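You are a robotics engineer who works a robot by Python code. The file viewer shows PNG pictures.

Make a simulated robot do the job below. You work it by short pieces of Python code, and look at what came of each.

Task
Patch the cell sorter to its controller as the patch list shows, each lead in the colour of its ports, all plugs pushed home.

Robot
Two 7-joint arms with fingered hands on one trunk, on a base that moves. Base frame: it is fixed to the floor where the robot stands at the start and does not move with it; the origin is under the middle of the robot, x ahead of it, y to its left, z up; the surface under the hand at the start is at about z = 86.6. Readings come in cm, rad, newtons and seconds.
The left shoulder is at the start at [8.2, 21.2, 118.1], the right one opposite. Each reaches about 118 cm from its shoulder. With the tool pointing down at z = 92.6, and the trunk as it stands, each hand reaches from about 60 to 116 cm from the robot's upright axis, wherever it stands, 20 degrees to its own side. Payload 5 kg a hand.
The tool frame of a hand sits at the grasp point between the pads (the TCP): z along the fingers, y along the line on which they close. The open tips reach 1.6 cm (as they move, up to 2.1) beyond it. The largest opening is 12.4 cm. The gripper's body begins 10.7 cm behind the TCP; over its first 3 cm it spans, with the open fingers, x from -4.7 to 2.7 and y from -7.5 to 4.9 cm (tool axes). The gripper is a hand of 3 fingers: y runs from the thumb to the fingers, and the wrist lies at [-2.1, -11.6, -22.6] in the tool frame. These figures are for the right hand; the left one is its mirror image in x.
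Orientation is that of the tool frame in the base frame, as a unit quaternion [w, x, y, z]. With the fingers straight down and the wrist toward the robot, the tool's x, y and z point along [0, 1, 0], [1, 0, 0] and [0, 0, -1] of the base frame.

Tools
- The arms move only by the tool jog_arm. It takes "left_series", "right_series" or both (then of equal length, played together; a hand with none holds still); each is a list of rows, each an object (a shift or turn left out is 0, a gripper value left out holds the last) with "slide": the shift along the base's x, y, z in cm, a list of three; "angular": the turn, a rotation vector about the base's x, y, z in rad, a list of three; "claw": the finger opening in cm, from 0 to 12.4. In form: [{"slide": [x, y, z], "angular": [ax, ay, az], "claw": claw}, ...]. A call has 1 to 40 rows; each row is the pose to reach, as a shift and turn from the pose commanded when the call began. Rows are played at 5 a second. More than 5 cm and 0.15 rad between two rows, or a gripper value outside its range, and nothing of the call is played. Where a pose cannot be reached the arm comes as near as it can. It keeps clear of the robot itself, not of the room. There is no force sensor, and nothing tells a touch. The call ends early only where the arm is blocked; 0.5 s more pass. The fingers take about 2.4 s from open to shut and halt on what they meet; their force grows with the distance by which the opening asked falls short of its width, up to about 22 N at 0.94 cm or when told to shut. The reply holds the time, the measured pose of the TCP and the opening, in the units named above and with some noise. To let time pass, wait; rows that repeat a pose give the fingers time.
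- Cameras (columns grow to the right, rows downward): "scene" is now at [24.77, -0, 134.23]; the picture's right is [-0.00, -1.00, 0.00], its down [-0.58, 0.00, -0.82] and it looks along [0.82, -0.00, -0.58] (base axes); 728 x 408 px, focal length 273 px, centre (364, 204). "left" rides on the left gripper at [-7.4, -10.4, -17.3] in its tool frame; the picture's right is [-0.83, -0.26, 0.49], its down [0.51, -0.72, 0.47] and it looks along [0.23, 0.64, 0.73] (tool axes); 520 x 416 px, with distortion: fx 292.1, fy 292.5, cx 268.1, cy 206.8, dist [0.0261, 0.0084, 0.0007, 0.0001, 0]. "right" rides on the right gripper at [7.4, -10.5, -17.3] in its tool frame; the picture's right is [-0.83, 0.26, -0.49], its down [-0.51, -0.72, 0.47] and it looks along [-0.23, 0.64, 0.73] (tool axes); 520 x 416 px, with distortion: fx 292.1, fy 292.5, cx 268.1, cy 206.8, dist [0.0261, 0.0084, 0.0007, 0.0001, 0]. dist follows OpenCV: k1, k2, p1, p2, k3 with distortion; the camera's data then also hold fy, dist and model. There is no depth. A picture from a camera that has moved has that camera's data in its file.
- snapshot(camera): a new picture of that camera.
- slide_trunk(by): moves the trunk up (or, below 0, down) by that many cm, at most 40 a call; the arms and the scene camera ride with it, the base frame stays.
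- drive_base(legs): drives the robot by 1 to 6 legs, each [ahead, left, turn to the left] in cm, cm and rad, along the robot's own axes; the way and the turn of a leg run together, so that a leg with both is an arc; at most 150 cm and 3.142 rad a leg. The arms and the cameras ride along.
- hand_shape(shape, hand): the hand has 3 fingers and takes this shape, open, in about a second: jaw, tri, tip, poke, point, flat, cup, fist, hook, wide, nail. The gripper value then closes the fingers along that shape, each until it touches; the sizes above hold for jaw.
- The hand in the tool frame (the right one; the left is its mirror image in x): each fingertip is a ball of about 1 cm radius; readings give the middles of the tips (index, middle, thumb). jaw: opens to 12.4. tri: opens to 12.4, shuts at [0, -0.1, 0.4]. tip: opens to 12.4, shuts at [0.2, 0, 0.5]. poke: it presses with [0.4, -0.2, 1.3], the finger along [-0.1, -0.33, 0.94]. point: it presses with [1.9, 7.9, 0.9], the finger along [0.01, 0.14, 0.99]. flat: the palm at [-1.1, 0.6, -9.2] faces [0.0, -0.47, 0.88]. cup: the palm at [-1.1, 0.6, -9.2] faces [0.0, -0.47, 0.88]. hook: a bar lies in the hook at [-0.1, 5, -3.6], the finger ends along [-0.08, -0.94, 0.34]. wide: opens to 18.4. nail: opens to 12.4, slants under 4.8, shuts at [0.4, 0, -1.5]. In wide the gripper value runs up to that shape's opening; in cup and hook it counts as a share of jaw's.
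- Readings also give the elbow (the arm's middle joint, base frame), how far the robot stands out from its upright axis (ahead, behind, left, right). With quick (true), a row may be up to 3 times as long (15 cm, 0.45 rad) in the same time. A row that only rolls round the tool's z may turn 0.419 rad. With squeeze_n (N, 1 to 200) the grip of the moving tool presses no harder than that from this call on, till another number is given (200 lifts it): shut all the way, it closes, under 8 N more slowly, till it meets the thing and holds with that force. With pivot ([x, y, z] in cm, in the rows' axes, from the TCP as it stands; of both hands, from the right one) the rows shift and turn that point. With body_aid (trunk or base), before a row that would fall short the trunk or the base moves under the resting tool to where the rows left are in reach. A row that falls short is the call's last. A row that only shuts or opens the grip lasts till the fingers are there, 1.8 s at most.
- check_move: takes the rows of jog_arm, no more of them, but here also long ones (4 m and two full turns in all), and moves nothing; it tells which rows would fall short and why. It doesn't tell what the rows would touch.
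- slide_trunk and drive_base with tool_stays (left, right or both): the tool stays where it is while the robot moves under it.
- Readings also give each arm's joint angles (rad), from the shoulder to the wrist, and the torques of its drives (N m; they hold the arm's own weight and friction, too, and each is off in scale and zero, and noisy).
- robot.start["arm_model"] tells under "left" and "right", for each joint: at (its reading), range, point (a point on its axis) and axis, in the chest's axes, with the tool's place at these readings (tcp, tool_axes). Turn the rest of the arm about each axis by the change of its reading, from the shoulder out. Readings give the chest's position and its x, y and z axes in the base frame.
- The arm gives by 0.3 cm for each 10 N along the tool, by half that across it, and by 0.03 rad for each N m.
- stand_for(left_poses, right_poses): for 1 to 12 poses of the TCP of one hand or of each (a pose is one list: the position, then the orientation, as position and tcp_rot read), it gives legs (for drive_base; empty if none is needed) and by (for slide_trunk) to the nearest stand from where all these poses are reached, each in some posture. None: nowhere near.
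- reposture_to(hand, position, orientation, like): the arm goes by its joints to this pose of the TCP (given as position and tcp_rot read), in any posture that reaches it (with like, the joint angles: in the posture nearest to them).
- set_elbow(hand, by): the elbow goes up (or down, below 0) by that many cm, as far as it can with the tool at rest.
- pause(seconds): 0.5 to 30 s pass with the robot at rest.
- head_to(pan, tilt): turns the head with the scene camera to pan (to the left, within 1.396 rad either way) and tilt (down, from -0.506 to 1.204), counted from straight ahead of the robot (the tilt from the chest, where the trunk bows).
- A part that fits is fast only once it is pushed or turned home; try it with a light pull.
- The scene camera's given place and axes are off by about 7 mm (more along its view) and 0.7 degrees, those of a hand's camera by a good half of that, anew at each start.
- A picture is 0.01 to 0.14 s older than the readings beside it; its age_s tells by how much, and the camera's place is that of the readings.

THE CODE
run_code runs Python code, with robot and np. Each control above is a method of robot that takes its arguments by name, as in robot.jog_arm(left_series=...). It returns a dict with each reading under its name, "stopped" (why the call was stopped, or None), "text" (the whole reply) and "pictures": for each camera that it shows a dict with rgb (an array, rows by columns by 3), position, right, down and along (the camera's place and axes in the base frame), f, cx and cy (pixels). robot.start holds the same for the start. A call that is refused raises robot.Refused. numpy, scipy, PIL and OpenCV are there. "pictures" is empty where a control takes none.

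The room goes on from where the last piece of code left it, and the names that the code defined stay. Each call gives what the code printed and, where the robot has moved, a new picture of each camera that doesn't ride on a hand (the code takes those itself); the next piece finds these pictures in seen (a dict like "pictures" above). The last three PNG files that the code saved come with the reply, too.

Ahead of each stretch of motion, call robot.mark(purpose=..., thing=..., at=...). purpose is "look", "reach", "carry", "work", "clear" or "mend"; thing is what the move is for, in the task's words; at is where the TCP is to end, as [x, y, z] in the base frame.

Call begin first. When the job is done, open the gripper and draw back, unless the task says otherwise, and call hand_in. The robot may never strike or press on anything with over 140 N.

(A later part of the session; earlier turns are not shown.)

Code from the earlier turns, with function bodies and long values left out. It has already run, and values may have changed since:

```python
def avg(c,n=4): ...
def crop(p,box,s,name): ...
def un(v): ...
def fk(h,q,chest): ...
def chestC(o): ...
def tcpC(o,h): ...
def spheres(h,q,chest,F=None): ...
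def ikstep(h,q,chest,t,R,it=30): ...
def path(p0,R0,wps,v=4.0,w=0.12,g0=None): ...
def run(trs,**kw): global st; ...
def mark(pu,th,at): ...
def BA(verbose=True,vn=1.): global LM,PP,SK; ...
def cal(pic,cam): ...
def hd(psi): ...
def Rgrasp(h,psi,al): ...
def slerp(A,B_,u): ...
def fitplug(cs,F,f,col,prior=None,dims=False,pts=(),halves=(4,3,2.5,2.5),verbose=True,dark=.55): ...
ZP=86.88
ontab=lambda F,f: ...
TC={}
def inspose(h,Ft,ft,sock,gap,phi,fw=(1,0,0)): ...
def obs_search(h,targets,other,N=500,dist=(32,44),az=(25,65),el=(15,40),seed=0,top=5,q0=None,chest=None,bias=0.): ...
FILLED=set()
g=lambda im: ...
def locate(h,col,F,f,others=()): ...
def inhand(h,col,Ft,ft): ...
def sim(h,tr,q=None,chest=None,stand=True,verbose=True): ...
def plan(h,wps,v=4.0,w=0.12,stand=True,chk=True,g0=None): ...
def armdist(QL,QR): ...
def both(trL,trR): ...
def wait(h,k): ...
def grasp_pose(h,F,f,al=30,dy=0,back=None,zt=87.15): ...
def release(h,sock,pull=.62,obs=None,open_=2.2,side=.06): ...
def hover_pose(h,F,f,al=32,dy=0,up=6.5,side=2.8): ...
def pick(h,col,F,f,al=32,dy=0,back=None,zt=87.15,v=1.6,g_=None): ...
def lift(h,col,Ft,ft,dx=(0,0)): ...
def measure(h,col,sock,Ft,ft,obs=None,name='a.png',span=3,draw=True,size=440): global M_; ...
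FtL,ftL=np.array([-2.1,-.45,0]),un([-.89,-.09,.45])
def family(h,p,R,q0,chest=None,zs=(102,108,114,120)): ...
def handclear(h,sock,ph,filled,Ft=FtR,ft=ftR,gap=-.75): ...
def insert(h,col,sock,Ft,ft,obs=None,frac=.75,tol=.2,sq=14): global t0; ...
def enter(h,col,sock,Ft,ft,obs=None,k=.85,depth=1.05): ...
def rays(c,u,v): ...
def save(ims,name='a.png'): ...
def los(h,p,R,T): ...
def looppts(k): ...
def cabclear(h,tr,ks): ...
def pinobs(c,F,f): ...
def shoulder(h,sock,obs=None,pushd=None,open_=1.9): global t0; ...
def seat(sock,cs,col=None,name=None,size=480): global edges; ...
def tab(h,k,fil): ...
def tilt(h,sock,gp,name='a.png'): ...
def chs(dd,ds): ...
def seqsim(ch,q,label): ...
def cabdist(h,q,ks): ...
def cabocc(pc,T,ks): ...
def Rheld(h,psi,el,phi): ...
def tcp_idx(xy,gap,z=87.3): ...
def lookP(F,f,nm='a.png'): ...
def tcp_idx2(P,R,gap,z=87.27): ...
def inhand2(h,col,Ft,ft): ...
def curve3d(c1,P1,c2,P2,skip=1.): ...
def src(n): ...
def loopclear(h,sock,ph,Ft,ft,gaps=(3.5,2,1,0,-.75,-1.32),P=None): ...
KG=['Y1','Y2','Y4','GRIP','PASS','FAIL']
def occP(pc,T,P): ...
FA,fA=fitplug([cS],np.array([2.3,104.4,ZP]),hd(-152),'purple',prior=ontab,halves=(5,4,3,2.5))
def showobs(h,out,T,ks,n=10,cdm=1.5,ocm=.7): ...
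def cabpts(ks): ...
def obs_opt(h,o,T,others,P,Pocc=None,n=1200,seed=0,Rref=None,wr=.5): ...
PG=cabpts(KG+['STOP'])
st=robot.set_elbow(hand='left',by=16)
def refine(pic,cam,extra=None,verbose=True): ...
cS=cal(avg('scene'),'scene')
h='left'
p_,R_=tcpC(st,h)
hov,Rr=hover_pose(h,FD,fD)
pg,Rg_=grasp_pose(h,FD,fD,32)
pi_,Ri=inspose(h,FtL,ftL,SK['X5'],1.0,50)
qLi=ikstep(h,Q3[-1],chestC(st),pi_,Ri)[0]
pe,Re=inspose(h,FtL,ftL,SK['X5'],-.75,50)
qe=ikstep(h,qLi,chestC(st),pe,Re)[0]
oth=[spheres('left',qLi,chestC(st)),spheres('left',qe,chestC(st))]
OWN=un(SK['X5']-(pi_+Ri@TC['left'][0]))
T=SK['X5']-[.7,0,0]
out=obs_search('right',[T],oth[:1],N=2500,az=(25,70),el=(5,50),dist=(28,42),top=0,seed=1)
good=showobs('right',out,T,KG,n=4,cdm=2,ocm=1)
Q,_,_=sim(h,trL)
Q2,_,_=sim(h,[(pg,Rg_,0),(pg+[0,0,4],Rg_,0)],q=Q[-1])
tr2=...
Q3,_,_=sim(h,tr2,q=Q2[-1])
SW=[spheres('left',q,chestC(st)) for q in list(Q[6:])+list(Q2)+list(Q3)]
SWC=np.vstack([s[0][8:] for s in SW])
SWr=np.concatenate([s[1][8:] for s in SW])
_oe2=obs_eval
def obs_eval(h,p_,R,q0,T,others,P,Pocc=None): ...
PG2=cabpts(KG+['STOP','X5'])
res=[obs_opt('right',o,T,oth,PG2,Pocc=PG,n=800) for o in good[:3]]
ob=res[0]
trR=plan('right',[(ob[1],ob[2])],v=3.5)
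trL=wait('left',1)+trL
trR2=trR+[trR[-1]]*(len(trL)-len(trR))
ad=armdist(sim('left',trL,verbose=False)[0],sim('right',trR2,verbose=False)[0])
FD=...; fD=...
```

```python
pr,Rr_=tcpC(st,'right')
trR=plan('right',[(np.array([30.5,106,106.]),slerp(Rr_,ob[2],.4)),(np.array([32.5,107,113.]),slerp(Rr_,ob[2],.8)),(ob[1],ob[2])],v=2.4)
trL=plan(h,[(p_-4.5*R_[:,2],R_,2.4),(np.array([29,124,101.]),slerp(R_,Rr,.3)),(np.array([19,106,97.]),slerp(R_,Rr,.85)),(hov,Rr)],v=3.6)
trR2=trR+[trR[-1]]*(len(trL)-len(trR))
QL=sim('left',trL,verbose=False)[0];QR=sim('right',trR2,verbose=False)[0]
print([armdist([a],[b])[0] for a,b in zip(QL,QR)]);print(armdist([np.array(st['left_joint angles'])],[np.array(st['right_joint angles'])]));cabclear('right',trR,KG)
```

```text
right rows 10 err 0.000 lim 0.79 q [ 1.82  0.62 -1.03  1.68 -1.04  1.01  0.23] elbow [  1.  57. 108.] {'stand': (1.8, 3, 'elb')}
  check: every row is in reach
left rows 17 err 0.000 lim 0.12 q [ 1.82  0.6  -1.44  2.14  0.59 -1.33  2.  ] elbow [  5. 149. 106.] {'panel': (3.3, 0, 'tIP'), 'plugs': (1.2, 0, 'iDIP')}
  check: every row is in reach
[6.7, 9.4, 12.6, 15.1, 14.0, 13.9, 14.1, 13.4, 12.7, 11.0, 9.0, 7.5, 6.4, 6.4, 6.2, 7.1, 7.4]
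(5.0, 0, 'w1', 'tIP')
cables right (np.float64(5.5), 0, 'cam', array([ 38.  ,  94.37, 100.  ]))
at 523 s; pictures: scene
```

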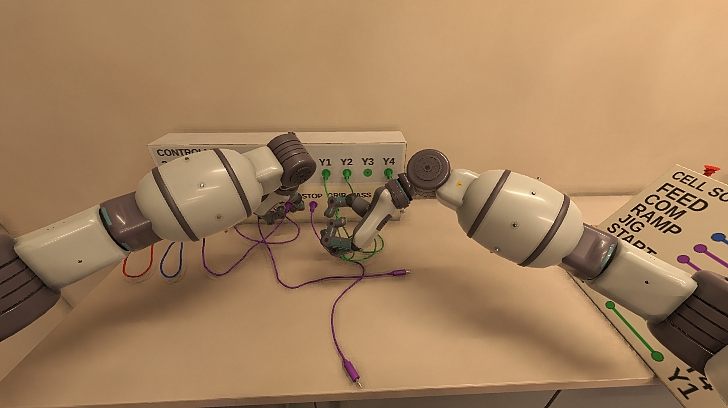

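```python
trR=wait('right',1)+plan('right',[(ob[1],ob[2])],v=2.6)
trR2=trR+[trR[-1]]*(len(trL)-len(trR))
QR=sim('right',trR2,verbose=False)[0]
ads=[armdist([a],[b])[0] for a,b in zip(QL,QR)];print(ads)
if min(ads)>4.5:
    mark('reach','free plug of the purple JIG lead',pg)
    run({'left':trL,'right':trR})
    FD,fD,i0=locate('left','purple',FD,fD);save([g(i0)],'a.png')
    crop(cal(avg('right'),'right'),(0,0,520,416),2,'b.png');crop(cal(avg('left'),'left'),(0,0,520,416),2,'c.png')
```

```text
right rows 7 err 0.000 lim 0.80 q [ 1.82  0.62 -1.02  1.68 -1.04  1.01  0.23] elbow [  1.  57. 108.] {'stand': (3.8, 0, 'elb')}
  check: every row is in reach
[6.5, 8.0, 10.0, 10.1, 8.6, 9.3, 10.7, 11.8, 12.1, 11.0, 9.0, 7.5, 6.4, 6.4, 6.2, 7.1, 7.4]
left miss [ 0.06 -0.06  0.09] rot [-0.07  0.1   0.07]
right miss [-0.02  0.09 -0.1 ] rot [ 0.1  -0.04  0.22]
left p [23.03 93.51 92.27] z [ 0.1  -0.52 -0.85] x [-0.17  0.83 -0.53] gap 2.43 q [ 1.83  0.6  -1.44  2.14  0.59 -1.33  2.  ] elb [  4.73 148.71 106.43]
right p [ 33.02 111.52 115.17] z [0.48 0.88 0.02] x [ 0.57 -0.3  -0.76] gap 2.42 q [ 1.82  0.61 -1.02  1.68 -1.04  1.01  0.23] elb [  0.83  57.51 108.04]
F [25.84 92.13 86.88] psi -82.9 el -0.1 sd [0.03 0.01 0.02] [0.76 0.57] n [23] off [0.12] rms 0.24
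at 527 s; pictures: scene, a.png, b.png, c.png
```

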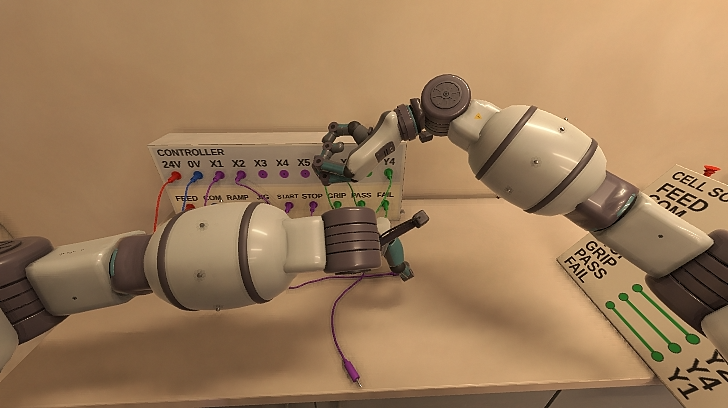

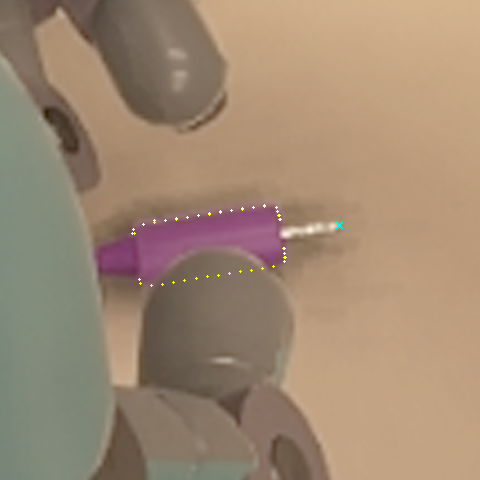

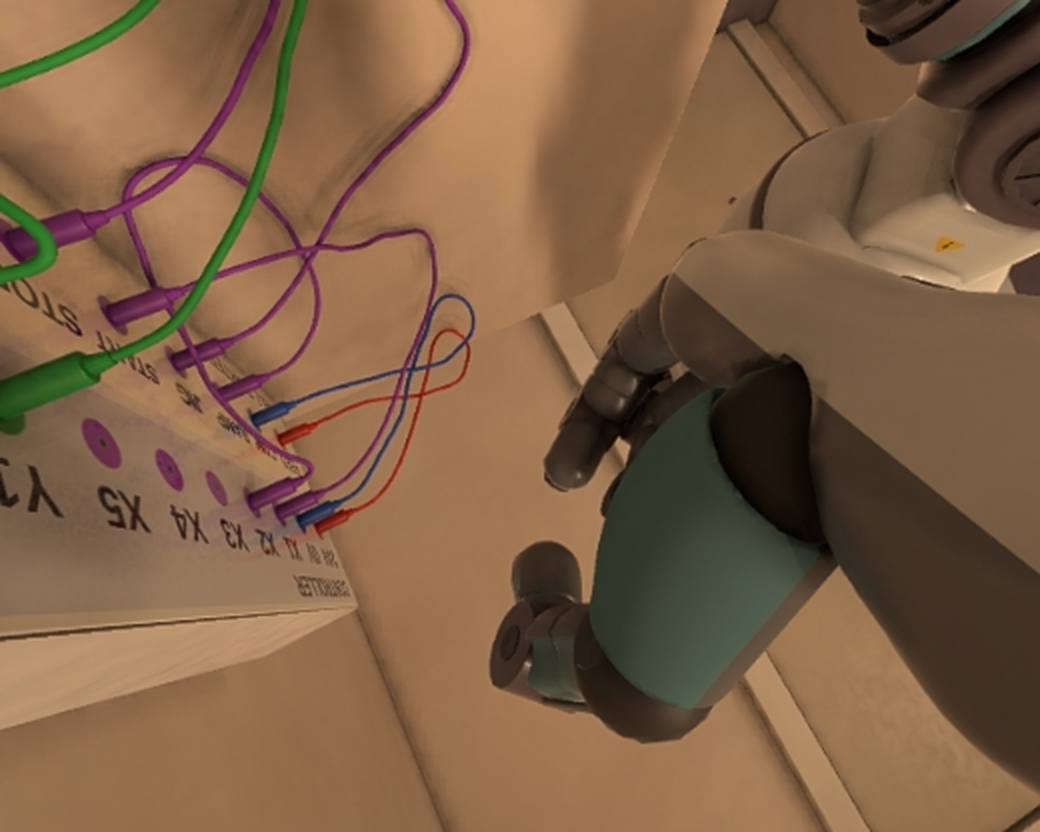

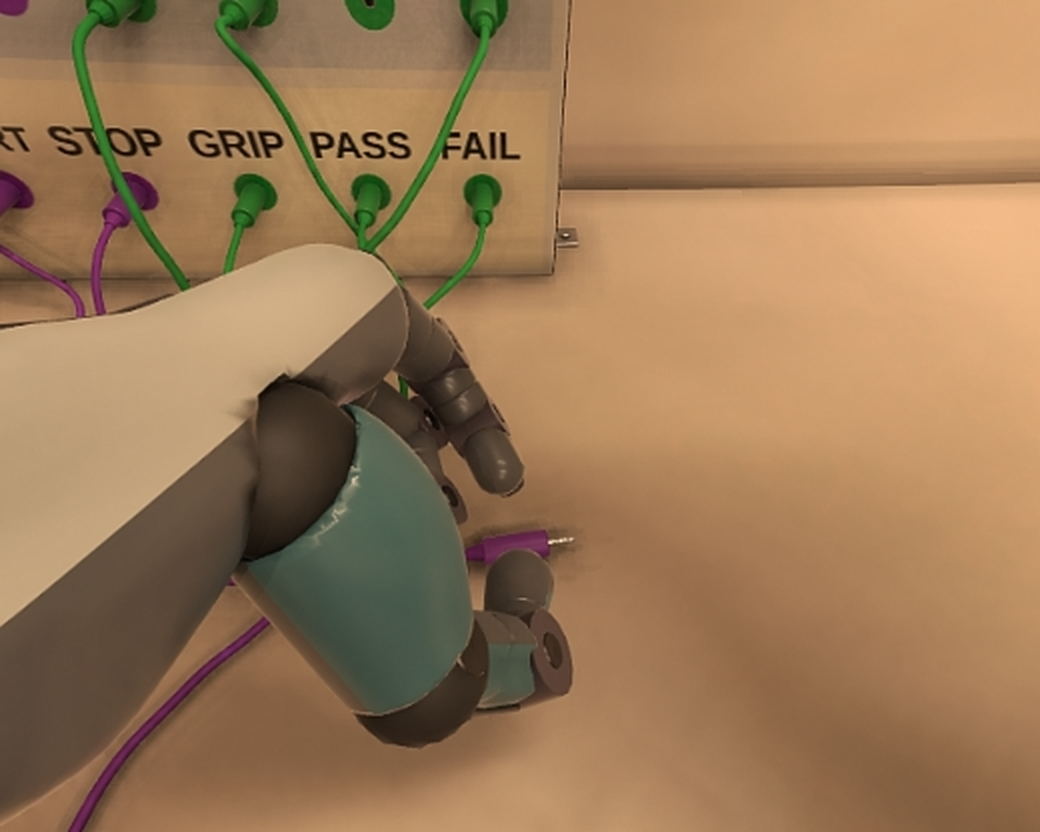

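```python
Ft,ft,i1=pick(h,'purple',FD,fD)
mark('carry','purple plug to X5',SK['X5']-[4,0,0])
Ft,ft,i2=lift(h,'purple',Ft,ft,dx=(-1,.5))
save([g(i1),g(i2)],'a.png')
print(handclear(h,'X5',50,FILLED,Ft,ft))
pi_,Ri=inspose(h,Ft,ft,SK['X5'],1.0,50);p_,R_=tcpC(st,h)
tr2=plan(h,[(np.array([20,103,96.]),slerp(R_,Ri,.25)),(np.array([27,118,101.]),slerp(R_,Ri,.8)),(pi_-[4.5,-.3,0],Ri),(pi_,Ri)],v=3.6)
both(tr2,wait('right',len(tr2)));cabclear(h,tr2,KG);cabclear(h,tr2,['X1','START','JIG'])
```

```text
left rows 3 err 0.000 lim 0.47 q [ 1.76  0.62 -1.49  2.03  0.54 -1.14  1.92] elbow [  4. 150. 104.] {'table': (0.6, 2, 'tIP')}
moved [ 2.73  0.51 -6.62] asked [ 2.84  0.45 -6.7 ] rot [ 0.25 -0.29 -4.02] gap 2.45  
tips off [ 0.    0.05 -0.01] [[-0.46, 2.31, -1.35], [1.19, -0.39, -5.72], [-0.36, -2.27, -1.68]]
gap 1.34 [[-0.46, 1.39, -1.38], [1.19, -0.39, -5.72], [-0.21, -1.91, -1.76]] None
gap 0.58 [[-0.64, 1.11, -1.4], [1.26, -0.35, -6.05], [-0.32, -1.73, -1.76]] None
F [25.47 92.06 86.88] psi -86.3 el -0.1 sd [0.02 0.01 0.02] [0.58 0.55] n [26] off [-0.16] rms 0.49 
in tool [-2.28 -0.53 -0.06] [-0.85 -0.06  0.53] back 2.39
moved [-1.    0.6   3.89] asked [-1.   0.5  4. ] rot [-0.02 -0.08  0.13] gap 0.49  
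in hand [-2.21 -0.55  0.05] [-0.84 -0.07  0.53] back 2.40 n 27 gap 0.49
50: 4.0 tIP / cable 4.6 tIP
left rows 17 err 0.000 lim 0.04 q [ 1.84  0.71 -1.08  1.67  1.15 -1.56  2.91] elbow [  2. 154. 109.] {'table': (5.3, 0, 'mDIP'), 'panel': (3.8, 16, 'tIP'), 'plugs': (4.4, 16, 'tIP')}
  check: every row is in reach
arms (5.9, 12, 'tIP', 'iDIP')
cables left (np.float64(4.1), 0, 'iDIP', array([32.  , 94.37, 92.5 ]))
cables left (np.float64(7.0), 16, 'iDIP', array([ 44.  , 122.88,  92.5 ]))
at 531 s; pictures: scene, a.png
```

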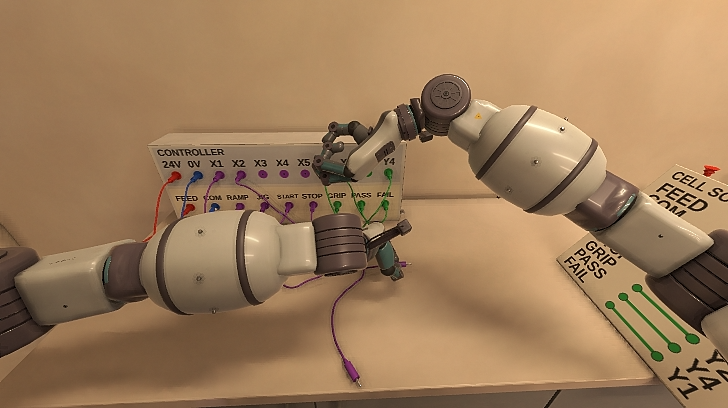

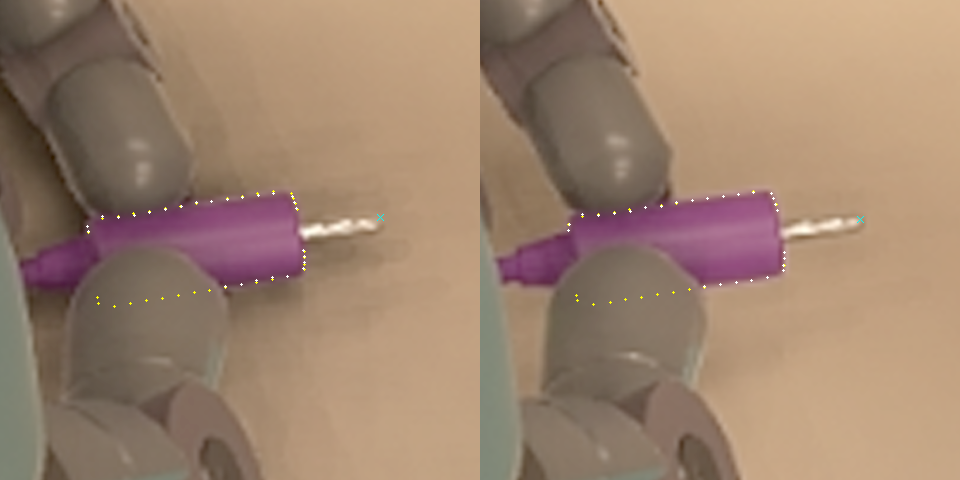

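```python
ftp=un(ft+ftL);Ftp=Ft+(ftp-ft)*2.4
pi_,Ri=inspose(h,Ftp,ftp,SK['X5'],1.05,50)
tr2=plan(h,[(np.array([20,103,96.]),slerp(R_,Ri,.25)),(np.array([27,118,101.]),slerp(R_,Ri,.78)),(pi_-[4.5,-.3,0],slerp(R_,Ri,.98)),(pi_,Ri)],v=3.6)
both(tr2,wait('right',len(tr2)))
run({'left':tr2},squeeze_n=8)
Ft,ft,i2=inhand(h,'purple',Ft,ft)
Ft,ft=measure(h,'purple','X5',Ft,ft)
crop(cal(avg('right'),'right'),(0,100,280,340),4,'b.png')
```

```text
left rows 17 err 0.000 lim 0.10 q [ 1.85  0.7  -1.08  1.65  1.19 -1.58  2.86] elbow [  3. 153. 110.] {'table': (5.3, 0, 'mDIP'), 'panel': (3.8, 16, 'tIP'), 'plugs': (4.4, 16, 'tIP')}
  check: every row is in reach
arms (5.9, 12, 'tIP', 'iDIP')
left miss [ 0.15 -0.12  0.13] rot [-0.16 -0.36 -0.35]
left p [ 43.57 116.43 101.64] z [ 0.49 -0.64 -0.59] x [-0.87 -0.42 -0.27] gap 0.34 q [ 1.85  0.71 -1.09  1.65  1.2  -1.56  2.85] elb [  2.63 153.28 109.54]
in hand [-2.21 -0.56  0.06] [-0.84 -0.08  0.54] back 2.41 n 18 gap 0.34
socks [8, 4] n [18, 25] pin [4, 1] TIP [-0.94 -0.26  0.03] (body only [-0.94 -0.26  0.06] ) dir [-1.27  1.06] in tool [-2.19 -0.5   0.17] [-0.86 -0.1   0.49] gap 0.34
at 535 s; pictures: scene, a.png, b.png
```

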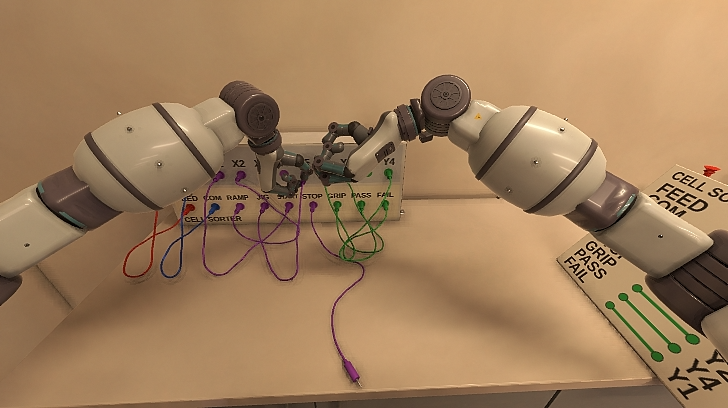

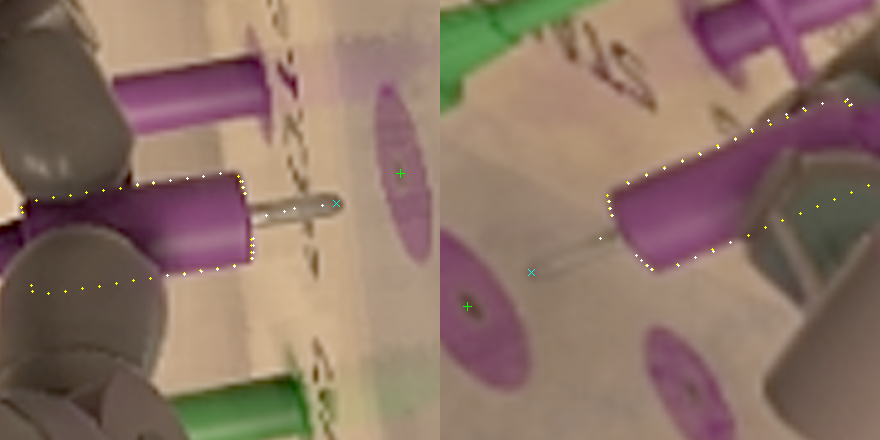

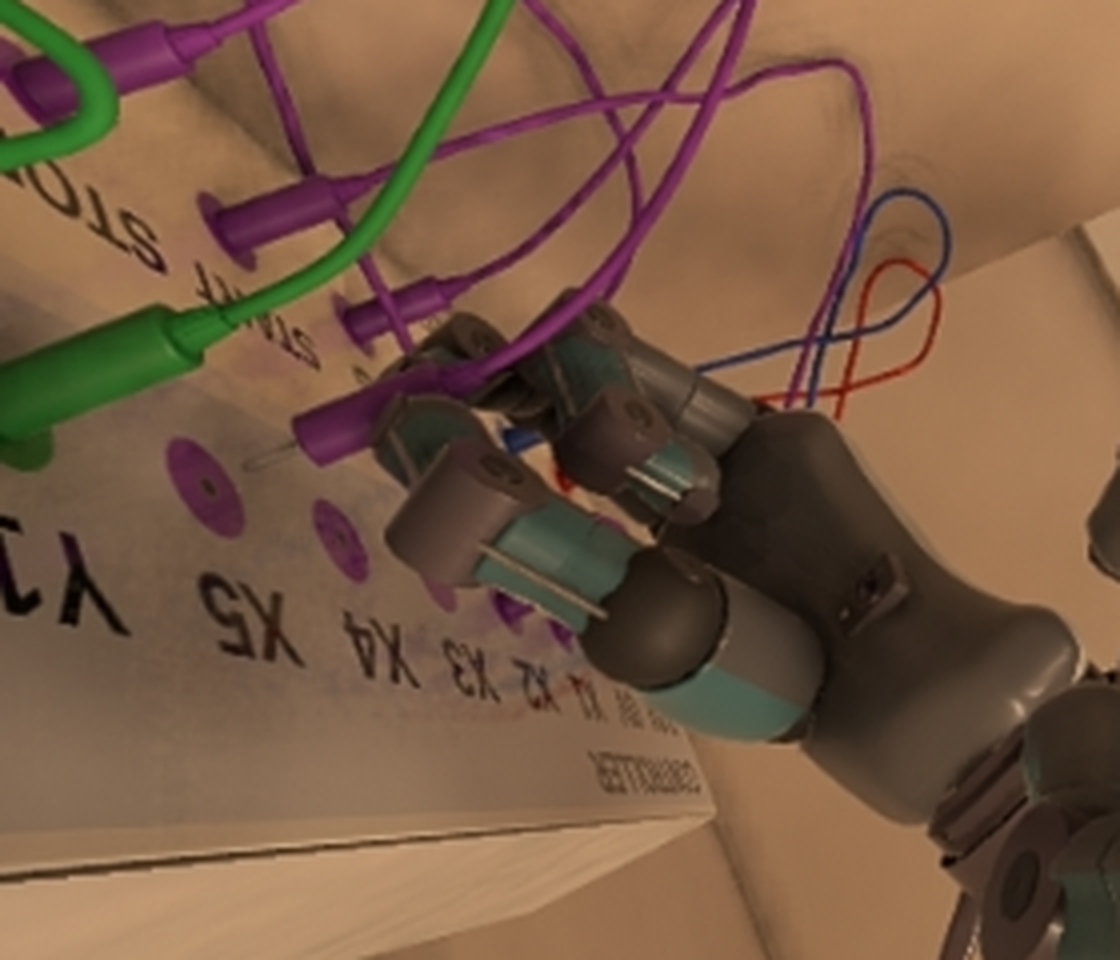

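```python
Ft,ft,ok=insert(h,'purple','X5',Ft,ft);print(ok)
```

```text
moved [0.58 0.1  0.06] asked [0.56 0.2  0.02] rot [-0.13  0.84  1.21] gap 0.29  
socks [8, 4] n [18, 25] pin [5, 6] TIP [-0.42  0.12 -0.  ] (body only [-0.42  0.14 -0.  ] ) dir [2.44 1.37] in tool [-2.24 -0.48  0.17] [-0.89 -0.09  0.46] gap 0.29
moved [1.17 0.19 0.07] asked [ 1.47 -0.1   0.  ] rot [0. 0. 0.] gap 0.3  
force [ 6.52 -0.71 -0.71] j7 0.15
face [-0.62 -0.01  0.  ] dir [3.36 4.61] back 2.26 n [16, 17] gap 0.3
gap 2.07 [[-0.53, 1.97, -1.41], [1.35, -0.49, -5.88], [-0.36, -2.17, -1.59]] None
regrip shift [-1.43 -0.28 -0.1 ]
moved [-1.48 -0.16 -0.15] asked [-1.43 -0.28 -0.1 ] rot [ 0.06 -0.08  0.05] gap 1.63  
gap 0.38 [[-0.58, 1.09, -1.37], [1.33, -0.35, -6.14], [-0.3, -1.54, -1.6]] None
moved [0.89 0.21 0.1 ] asked [1.42 0.1  0.  ] rot [-0.06 -0.14 -0.13] gap 0.29  
force [17.2  -2.72 -0.2 ] j7 0.12
True
at 542 s; pictures: scene, a.png, b.png, c.png
```

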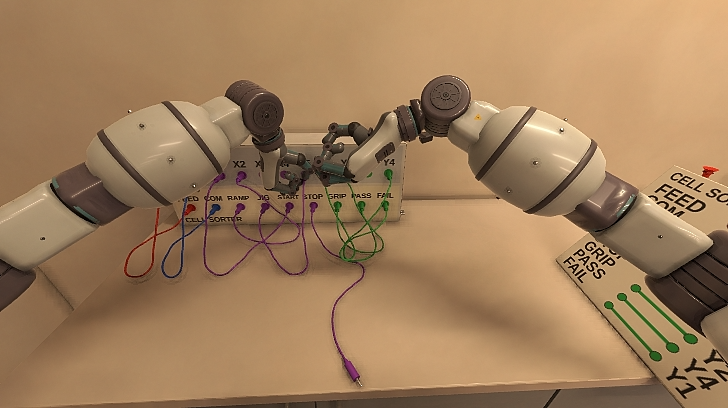

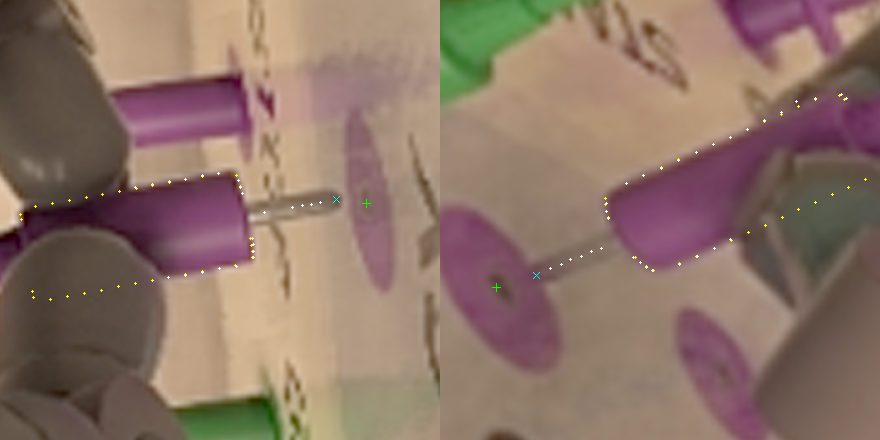

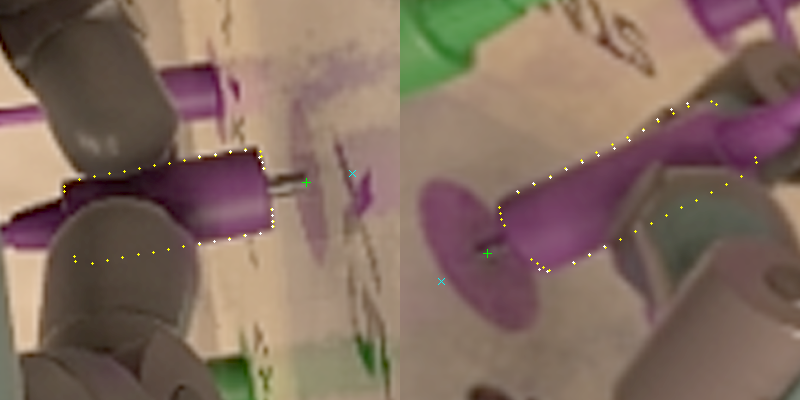

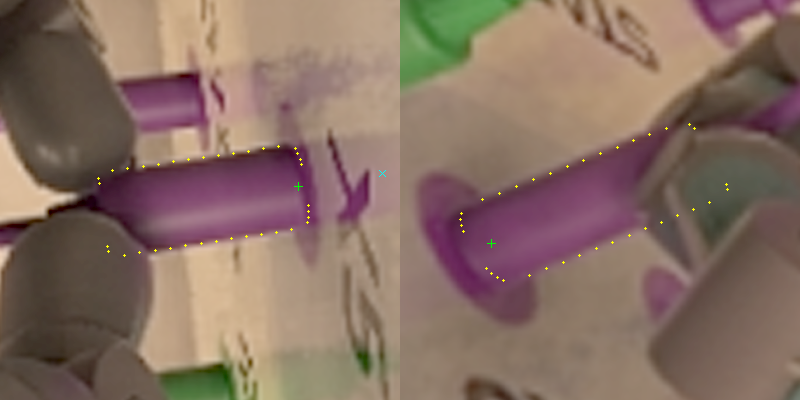

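```python
save(release(h,'X5',pull=.8,side=.06),'a.png')
cS=cal(avg('scene'),'scene');crop(cS,(180,160,460,400),4,'b.png')
FA,fA=fitplug([cS],FA,fA,'purple',prior=ontab,halves=(4,3,2.5))
crop(cal(avg('left'),'left'),(130,0,520,416),2,'c.png')
```

```text
moved [-0.07 -0.05 -0.13] asked [-0.8  -0.06  0.  ] rot [-0.06  0.32  0.3 ] gap 0.23  
force [-3.83 -2.28 -0.44] j7 -0.02
gap 2.21 [[-0.49, 2.09, -1.47], [1.28, -0.43, -5.79], [-0.15, -2.24, -1.58]] None
X5 gap 0.05 rear edge pts 2
F [  2.32 104.3   86.88] psi -148.1 el -0.0 sd [0.02 0.02 0.02] [0.81 0.57] n [36] off [-0.01] rms 0.53
at 544 s; pictures: scene, a.png, b.png, c.png
```

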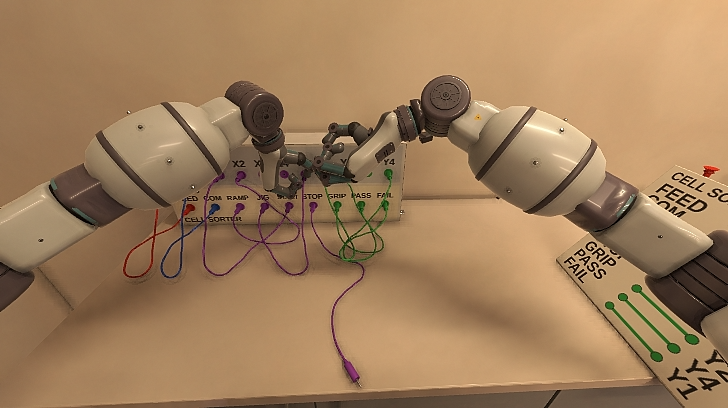

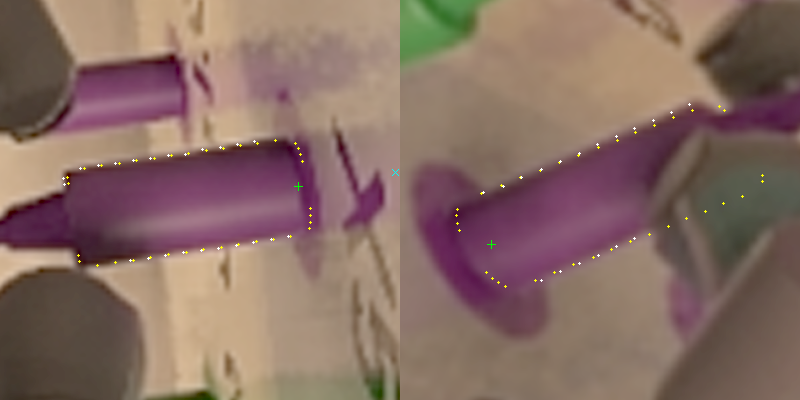

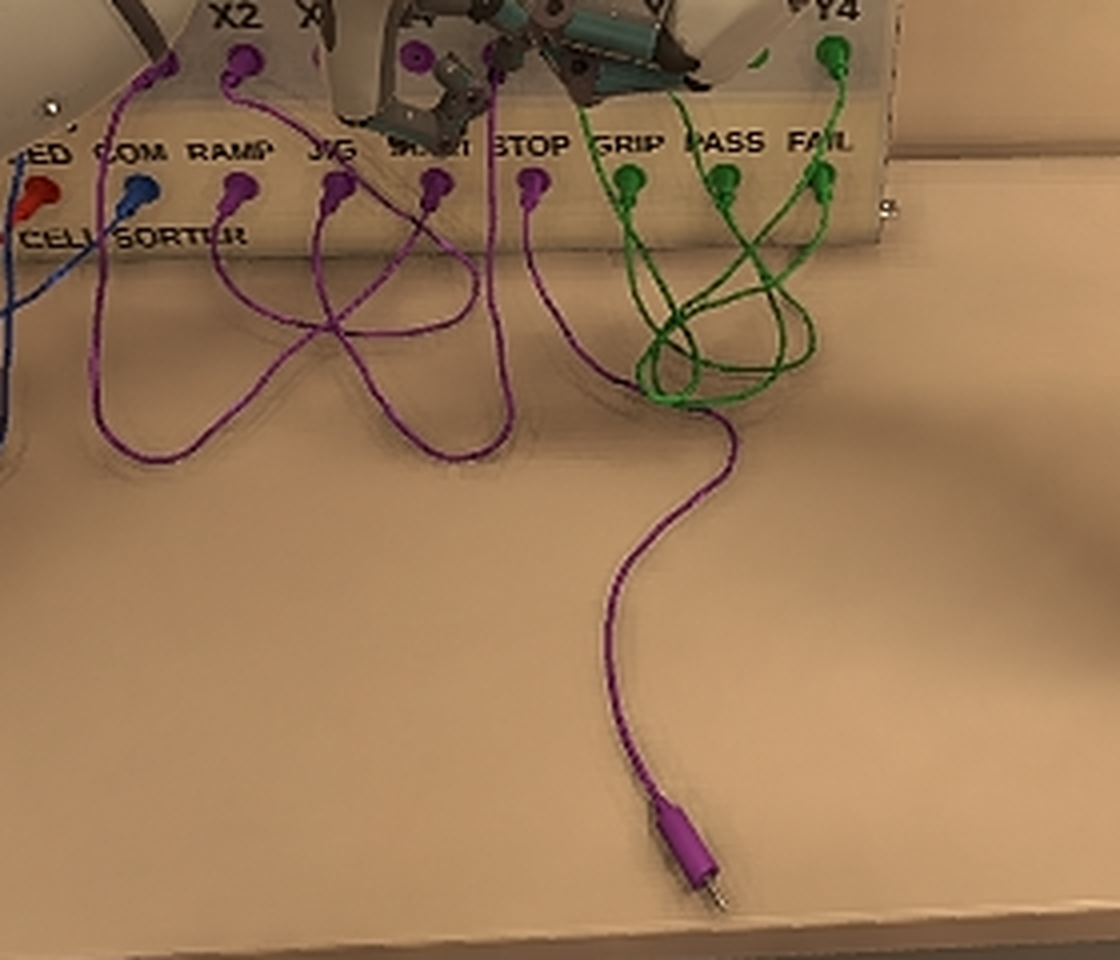

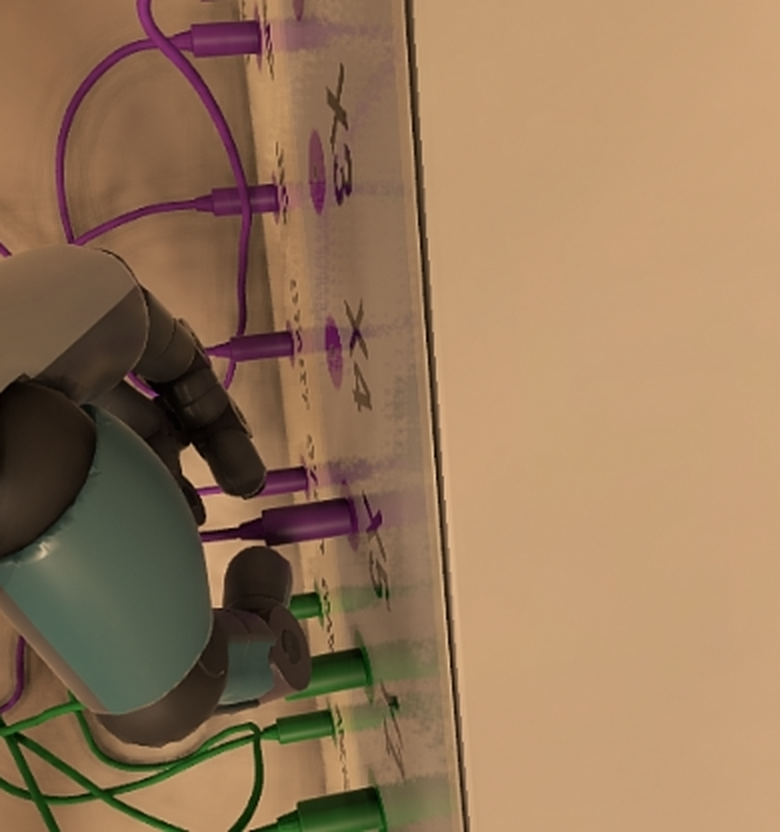

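```python
Fm,fm=np.array([-2.2,-.48,.15]),un([-.87,-.09,.48])
qL=np.array(st['left_joint angles'])
PX1=cabpts(['X1','0V'])
for ph in(-10,0,10,55,62,70,78,85):
    p1,R1=inspose(h,Fm,fm,SK['X3'],1,ph)
    print(handclear(h,'X3',ph,FILLED,Fm,fm),'|',loopclear(h,'X3',ph,Fm,fm,gaps=(1,-.75,-1.32)),'|X1',loopclear(h,'X3',ph,Fm,fm,gaps=(3.5,-.75),P=PX1))
    print('     ',family(h,p1,R1,qL,zs=(102,110,118)))
```

```text
-10: 1.8 iDIP / cable 2.2 iDIP | 1.0:2.3 iDIP | -0.8:2.0 iDIP | -1.3:2.0 iDIP |X1 3.5:7.0 iDIP | -0.8:6.7 iDIP
      z122 q5 0.84 q6 -1.99 q7 2.69 | z122 q5 0.84 q6 -1.99 q7 2.69 | z122 q5 0.84 q6 -1.99 q7 2.69
0: 1.0 iDIP / cable 1.5 iDIP | 1.0:1.5 iDIP | -0.8:1.2 iDIP | -1.3:1.2 iDIP |X1 3.5:6.4 iDIP | -0.8:6.1 iDIP
      z117 q5 0.80 q6 -1.99 q7 2.64 | z117 q5 0.80 q6 -1.99 q7 2.64 | z118 q5 0.83 q6 -1.97 q7 2.66
10: 0.2 iDIP / cable 0.7 mPIP | 1.0:0.8 iDIP | -0.8:0.4 iDIP | -1.3:0.4 iDIP |X1 3.5:5.9 iDIP | -0.8:5.6 iDIP
      z112 q5 0.77 q6 -1.99 q7 2.59 | z112 q5 0.77 q6 -1.99 q7 2.59 | z118 q5 0.95 q6 -1.87 q7 2.70
55: 0.0 iPIP / cable -0.3 iPIP | 1.0:0.4 iDIP | -0.8:-0.9 iDIP | -1.3:-0.5 iDIP |X1 3.5:3.5 iPIP | -0.8:2.2 iMCP
      z102 q5 1.13 q6 -1.70 q7 2.61 | z110 q5 1.34 q6 -1.48 q7 2.69 | z118 q5 1.51 q6 -1.28 q7 2.72
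62: 0.6 iPIP / cable 0.3 iPIP | 1.0:0.8 iDIP | -0.8:-0.6 f8 | -1.3:-0.2 iDIP |X1 3.5:2.8 iMCP | -0.8:1.2 iMCP
      z102 q5 1.24 q6 -1.60 q7 2.62 | z110 q5 1.44 q6 -1.38 q7 2.67 | z118 q5 1.62 q6 -1.18 q7 2.68
70: 1.2 iMCP / cable 0.4 iMCP | 1.0:1.1 iDIP | -0.8:-0.4 iDIP | -1.3:0.1 iDIP |X1 3.5:1.8 iMCP | -0.8:0.4 iMCP
      z102 q5 1.36 q6 -1.49 q7 2.62 | z110 q5 1.57 q6 -1.27 q7 2.65 | z118 q5 1.75 q6 -1.07 q7 2.63
78: 1.3 iMCP / cable -0.0 mMCP | 1.0:1.3 f6 | -0.8:-0.2 iDIP | -1.3:0.3 iDIP |X1 3.5:1.0 iMCP | -0.8:0.2 iMCP
      z102 q5 1.50 q6 -1.38 q7 2.61 | z110 q5 1.71 q6 -1.16 q7 2.60 | z118 q5 1.92 q6 -0.96 q7 2.54
85: 1.8 iMCP / cable -0.6 mMCP | 1.0:1.6 f6 | -0.8:0.0 iDIP | -1.3:0.5 iDIP |X1 3.5:0.7 iMCP | -0.8:0.7 iMCP
      z102 q5 1.63 q6 -1.27 q7 2.58 | z110 q5 1.85 q6 -1.06 q7 2.54 | z118 q5 2.09 q6 -0.87 q7 2.44
at 544 s; pictures: none, as the robot has not moved
```

```python
p_,R_=tcpC(st,h);hov,Rr=hover_pose(h,FA,fA);pg,Rg_=grasp_pose(h,FA,fA,32)
Rm=Rgrasp(h,-70,32)
trL=plan(h,[(p_-4.5*R_[:,2],R_,2.4),(np.array([31,122,106.]),slerp(R_,Rm,.3)),(np.array([15,116,102.]),Rm),(hov,Rr)],v=3.8)
QL=sim(h,trL,verbose=False)[0];qR=np.array(st['right_joint angles'])
ads=[armdist([a],[qR])[0] for a in QL];print(ads);cabclear(h,trL,['X1','START','JIG'])
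Q2,_,_=sim(h,[(pg,Rg_,0),(pg+[0,0,4],Rg_,0)],q=QL[-1])
pi_,Ri=inspose(h,Fm,fm,SK['X3'],1.0,72)
tr2=path(pg+[0,0,4],Rg_,[(np.array([10,113,99.]),Rgrasp(h,-95,32)),(np.array([22,124,106.]),slerp(Rgrasp(h,-95,32),Ri,.6)),(np.array([34,128,105.]),slerp(Rgrasp(h,-95,32),Ri,.96)),(pi_-[3.5,0,-.3],Ri),(pi_,Ri)],4,.12,0);Q3,_,_=sim(h,tr2,q=Q2[-1])
print([ (int(fk(h,q,chestC(st))[2][3][2]),round(float(q[5]),2),round(float(q[6]),2)) for q in Q3[::3]]);print(armdist(Q3,[qR]*len(Q3)))
OWN=un(SK['X3']-(pi_+Ri@TC['left'][0]));SWC=None
print(obs_eval('right',*tcpC(st,'right'),qR,SK['X3']-[.7,0,0],[spheres('left',Q3[-1],chestC(st))],cabpts(KG+['X5'])))
if min(ads)>4.5:
    mark('reach','free plug of the purple STOP lead',pg)
    run({'left':trL})
    FA,fA,i0=locate('left','purple',FA,fA);save([g(i0)],'a.png')
    crop(cal(avg('right'),'right'),(0,100,280,340),4,'b.png')
```

```text
left rows 26 err 0.048 lim 0.02 q [ 1.74  1.06 -1.35  2.29  1.74 -0.86  0.28] elbow [-10. 165. 109.] {'panel': (3.0, 0, 'tIP'), 'plugs': (2.3, 0, 'mDIP')}
  check: every row is in reach
[9.1, 11.4, 10.7, 8.8, 7.9, 7.9, 8.3, 8.9, 9.8, 10.9, 12.3, 12.7, 12.5, 12.2, 12.1, 12.2, 12.7, 13.4, 13.9, 14.5, 15.3, 15.8, 16.4, 17.2, 17.5, 17.1]
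cables left (np.float64(7.9), 0, 'iDIP', array([ 44.  , 122.88,  92.5 ]))
left rows 2 err 0.000 lim 0.28 q [ 1.72  0.99 -1.38  2.23  1.68 -0.84  0.3 ] elbow [ -7. 163. 108.] {'table': (0.6, 0, 'tIP')}
left rows 27 err 0.014 lim 0.02 q [ 1.87  0.99 -1.18  1.59  1.65 -1.18  2.63] elbow [ -6. 163. 112.] {'table': (5.2, 0, 'tIP'), 'panel': (3.7, 26, 'tIP'), 'plugs': (1.8, 26, 'iPIP')}
[(108, -0.82, 0.36), (110, -0.78, 0.84), (112, -0.91, 1.36), (113, -1.01, 1.67), (115, -1.04, 1.87), (115, -1.09, 2.08), (115, -1.13, 2.31), (114, -1.16, 2.55), (112, -1.17, 2.69)]
(13.3, 9, 'iPIP', 'mPIP')
(np.float64(3.522916562920328), array([ 1.82,  0.61, -1.02,  1.68, -1.04,  1.01,  0.22]), {'D': 42, 'side': 75, 'el': 19, 'cl': np.float64(6.7), 'm': np.float64(0.83), 'ad': np.float64(18.4), 'vis': np.float64(4.6), 'cd': np.float64(12.5), 'oc': np.float64(3.8), 'uv': [115.0, 241.0], 'base': 107})
left miss [-0.16 -0.3   0.  ] rot [-0.15 -0.15  0.08]
left p [  2.31 107.21  92.18] z [-0.45 -0.28 -0.85] x [ 0.72  0.45 -0.53] gap 2.39 q [ 1.73  1.05 -1.33  2.29  1.72 -0.86  0.3 ] elb [ -9.49 165.18 108.9 ]
F [  2.33 104.34  86.88] psi -148.7 el -0.1 sd [0.02 0.03 0.02] [0.77 0.57] n [21] off [0.03] rms 0.33
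at 550 s; pictures: scene, a.png, b.png
```

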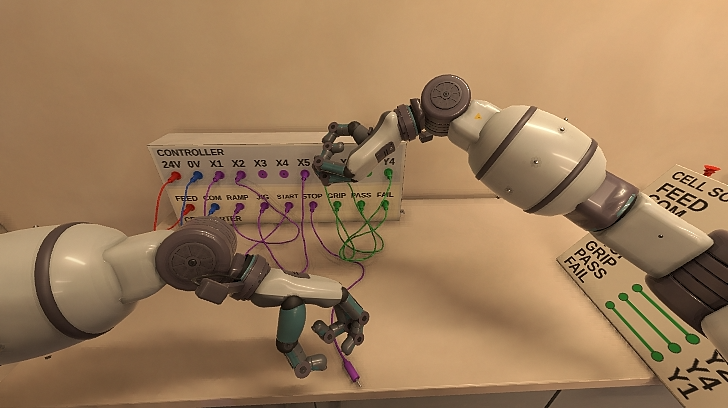

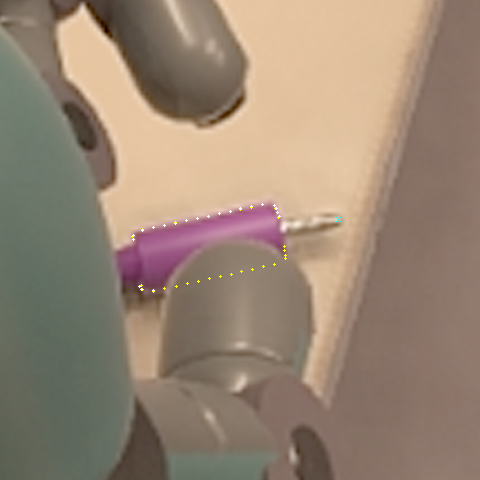

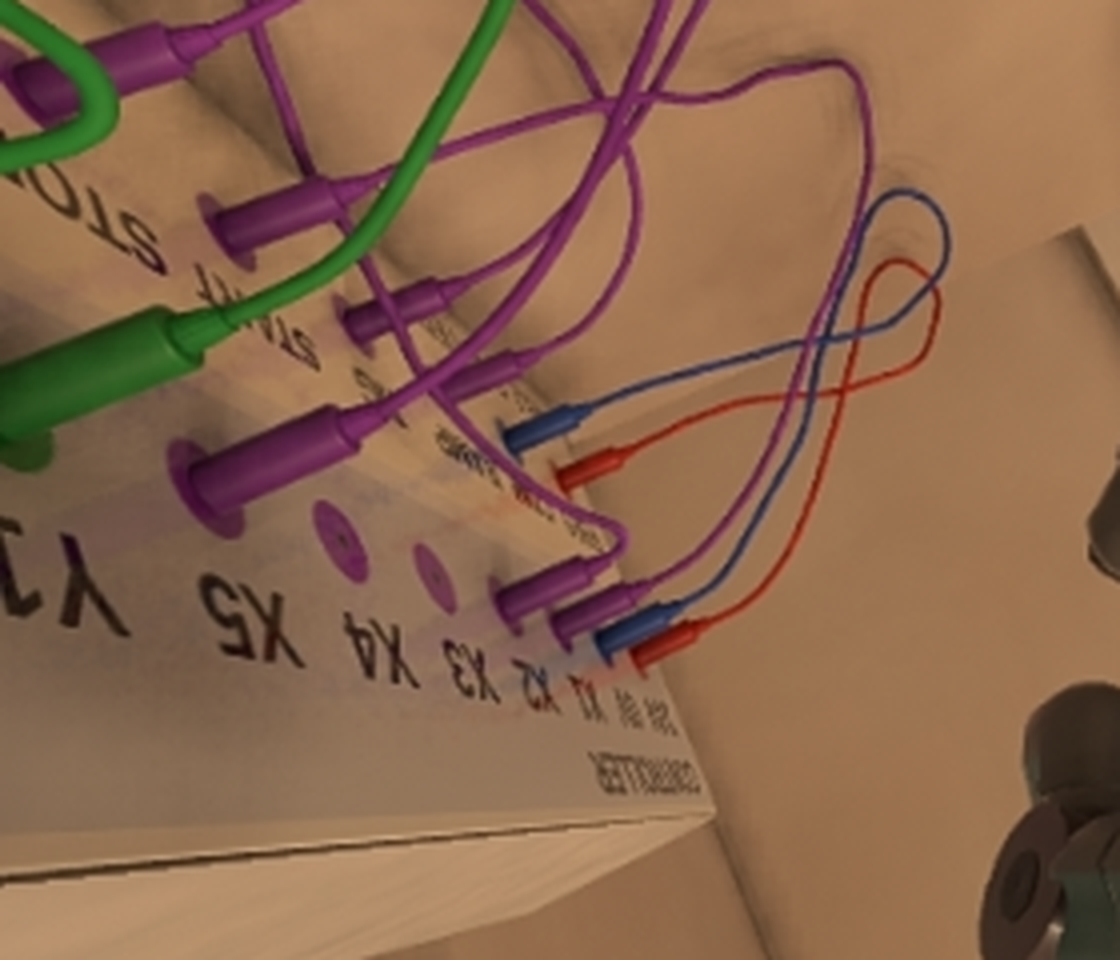

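```python
Ft,ft,i1=pick(h,'purple',FA,fA)
mark('carry','purple plug to X3',SK['X3']-[4,0,0])
Ft,ft,i2=lift(h,'purple',Ft,ft,dx=(.8,.3))
save([g(i1),g(i2)],'a.png')
ftp=un(ft+ftL);Ftp=Ft+(ftp-ft)*2.4
print(handclear(h,'X3',72,FILLED,Ftp,ftp))
pi_,Ri=inspose(h,Ftp,ftp,SK['X3'],1.05,72);p_,R_=tcpC(st,h)
Rm=Rgrasp(h,-110,32)
tr2=plan(h,[(np.array([15,112,99.]),Rm),(np.array([26,123,106.]),slerp(Rm,Ri,.6)),(np.array([35,127.5,105.]),slerp(Rm,Ri,.96)),(pi_-[3.5,0,-.3],Ri),(pi_,Ri)],v=3.6)
both(tr2,wait('right',len(tr2)));cabclear(h,tr2,KG+['X5']);cabclear(h,tr2,['X1','0V'])
```

```text
left rows 3 err 0.000 lim 0.30 q [ 1.66  0.98 -1.39  2.2   1.65 -0.81  0.24] elbow [ -8. 163. 106.] {'table': (0.6, 2, 'tIP')}
moved [ 1.87 -1.97 -6.55] asked [ 1.75 -2.19 -6.67] rot [ 0.12  0.66 -1.  ] gap 2.4  
tips off [0.09 0.15 0.04] [[-0.57, 2.22, -1.44], [1.29, -0.48, -5.67], [-0.33, -2.27, -1.74]]
gap 1.26 [[-0.45, 1.42, -1.46], [1.29, -0.48, -5.67], [-0.34, -1.85, -1.74]] None
gap 0.71 [[-0.6, 1.07, -1.46], [1.32, -0.35, -6.17], [-0.33, -1.63, -1.66]] None
F [  2.23 104.68  86.88] psi -154.8 el -0.0 sd [0.01 0.02 0.02] [0.55 0.55] n [26] off [-0.12] rms 0.41 
in tool [-2.2  -0.57 -0.16] [-0.84 -0.1   0.53] back 2.29
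moved [0.83 0.42 4.06] asked [0.8 0.3 4. ] rot [-0.08 -0.08  0.03] gap 0.57  
in hand [-2.15 -0.6  -0.02] [-0.84 -0.12  0.53] back 2.32 n 25 gap 0.57
72: 1.4 iMCP / cable 0.0 mMCP
left rows 27 err 0.000 lim 0.24 q [ 1.92  1.   -1.25  1.6   1.67 -1.16  2.66] elbow [ -6. 163. 113.] {'table': (5.3, 0, 'tIP'), 'panel': (3.6, 26, 'tIP'), 'plugs': (1.9, 26, 'iPIP')}
  check: every row is in reach
arms (7.7, 6, 'iMCP', 'mPIP')
cables left (np.float64(11.1), 26, 'tIP', array([ 44.  , 117.18, 102.5 ]))
cables left (np.float64(1.3), 26, 'iMCP', array([ 41.  , 139.99, 102.  ]))
at 554 s; pictures: scene, a.png
```

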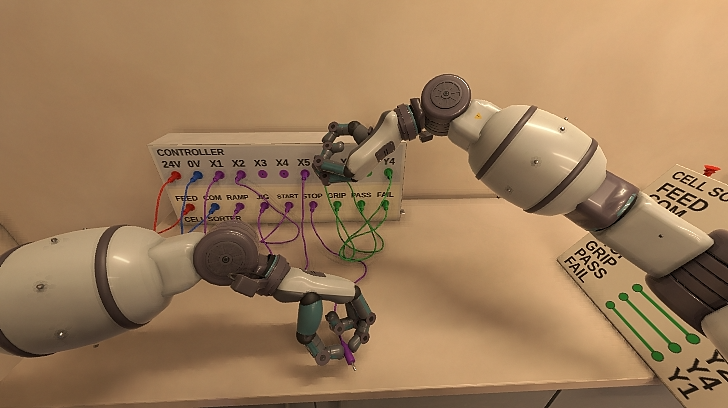

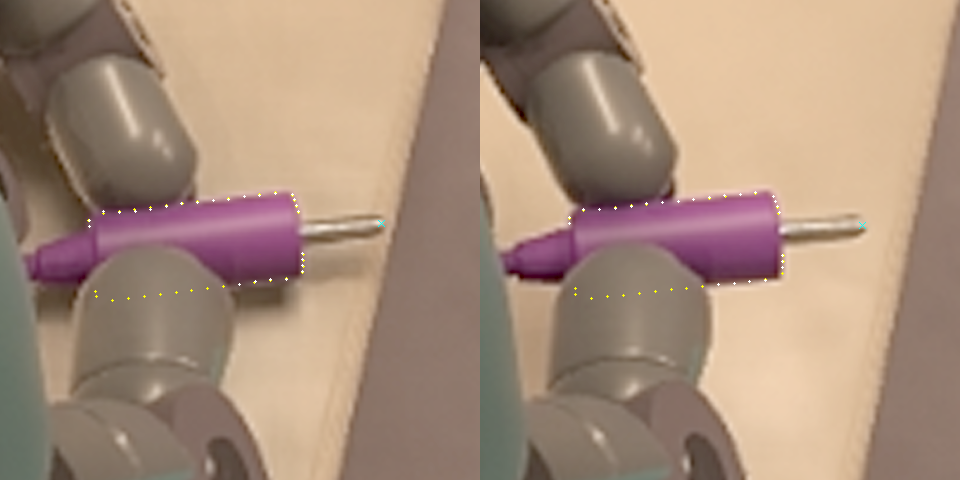

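```python
Rm=Rgrasp(h,-115,32)
tr2=plan(h,[(np.array([13,114,98.]),Rm),(np.array([22,126,105.]),slerp(Rm,Ri,.6)),(np.array([34,127.8,105.]),slerp(Rm,Ri,.97)),(pi_-[3.5,0,-.3],Ri),(pi_,Ri)],v=3.6)
both(tr2,wait('right',len(tr2)))
run({'left':tr2},squeeze_n=8)
Ft,ft,i2=inhand(h,'purple',Ft,ft)
Ft,ft=measure(h,'purple','X3',Ft,ft)
crop(cal(avg('right'),'right'),(40,150,240,320),5,'b.png')
crop(cal(avg('left'),'left'),(160,60,460,380),3,'c.png')
```

```text
left rows 27 err 0.000 lim 0.23 q [ 1.94  1.   -1.28  1.6   1.68 -1.15  2.66] elbow [ -6. 163. 114.] {'table': (5.4, 0, 'tIP'), 'panel': (3.6, 26, 'tIP'), 'plugs': (1.9, 26, 'iPIP')}
  check: every row is in reach
arms (10.5, 5, 'iMCP', 'mPIP')
left miss [ 0.1  -0.04 -0.05] rot [-0.07  0.4  -0.46]
left p [ 43.56 127.51 101.8 ] z [ 0.48 -0.81 -0.32] x [-0.87 -0.49 -0.06] gap 0.34 q [ 1.93  0.99 -1.26  1.58  1.69 -1.16  2.64] elb [ -5.87 163.44 113.59]
in hand [-2.29 -0.58 -0.08] [-0.89 -0.11  0.45] back 2.38 n 17 gap 0.34
socks [9, 5] n [18, 27] pin [2, 4] TIP [-0.95 -0.29 -0.33] (body only [-0.96 -0.29 -0.36] ) dir [-1.29 -3.02] in tool [-2.16 -0.42  0.19] [-0.85 -0.07  0.52] gap 0.34
at 560 s; pictures: scene, a.png, b.png, c.png
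```

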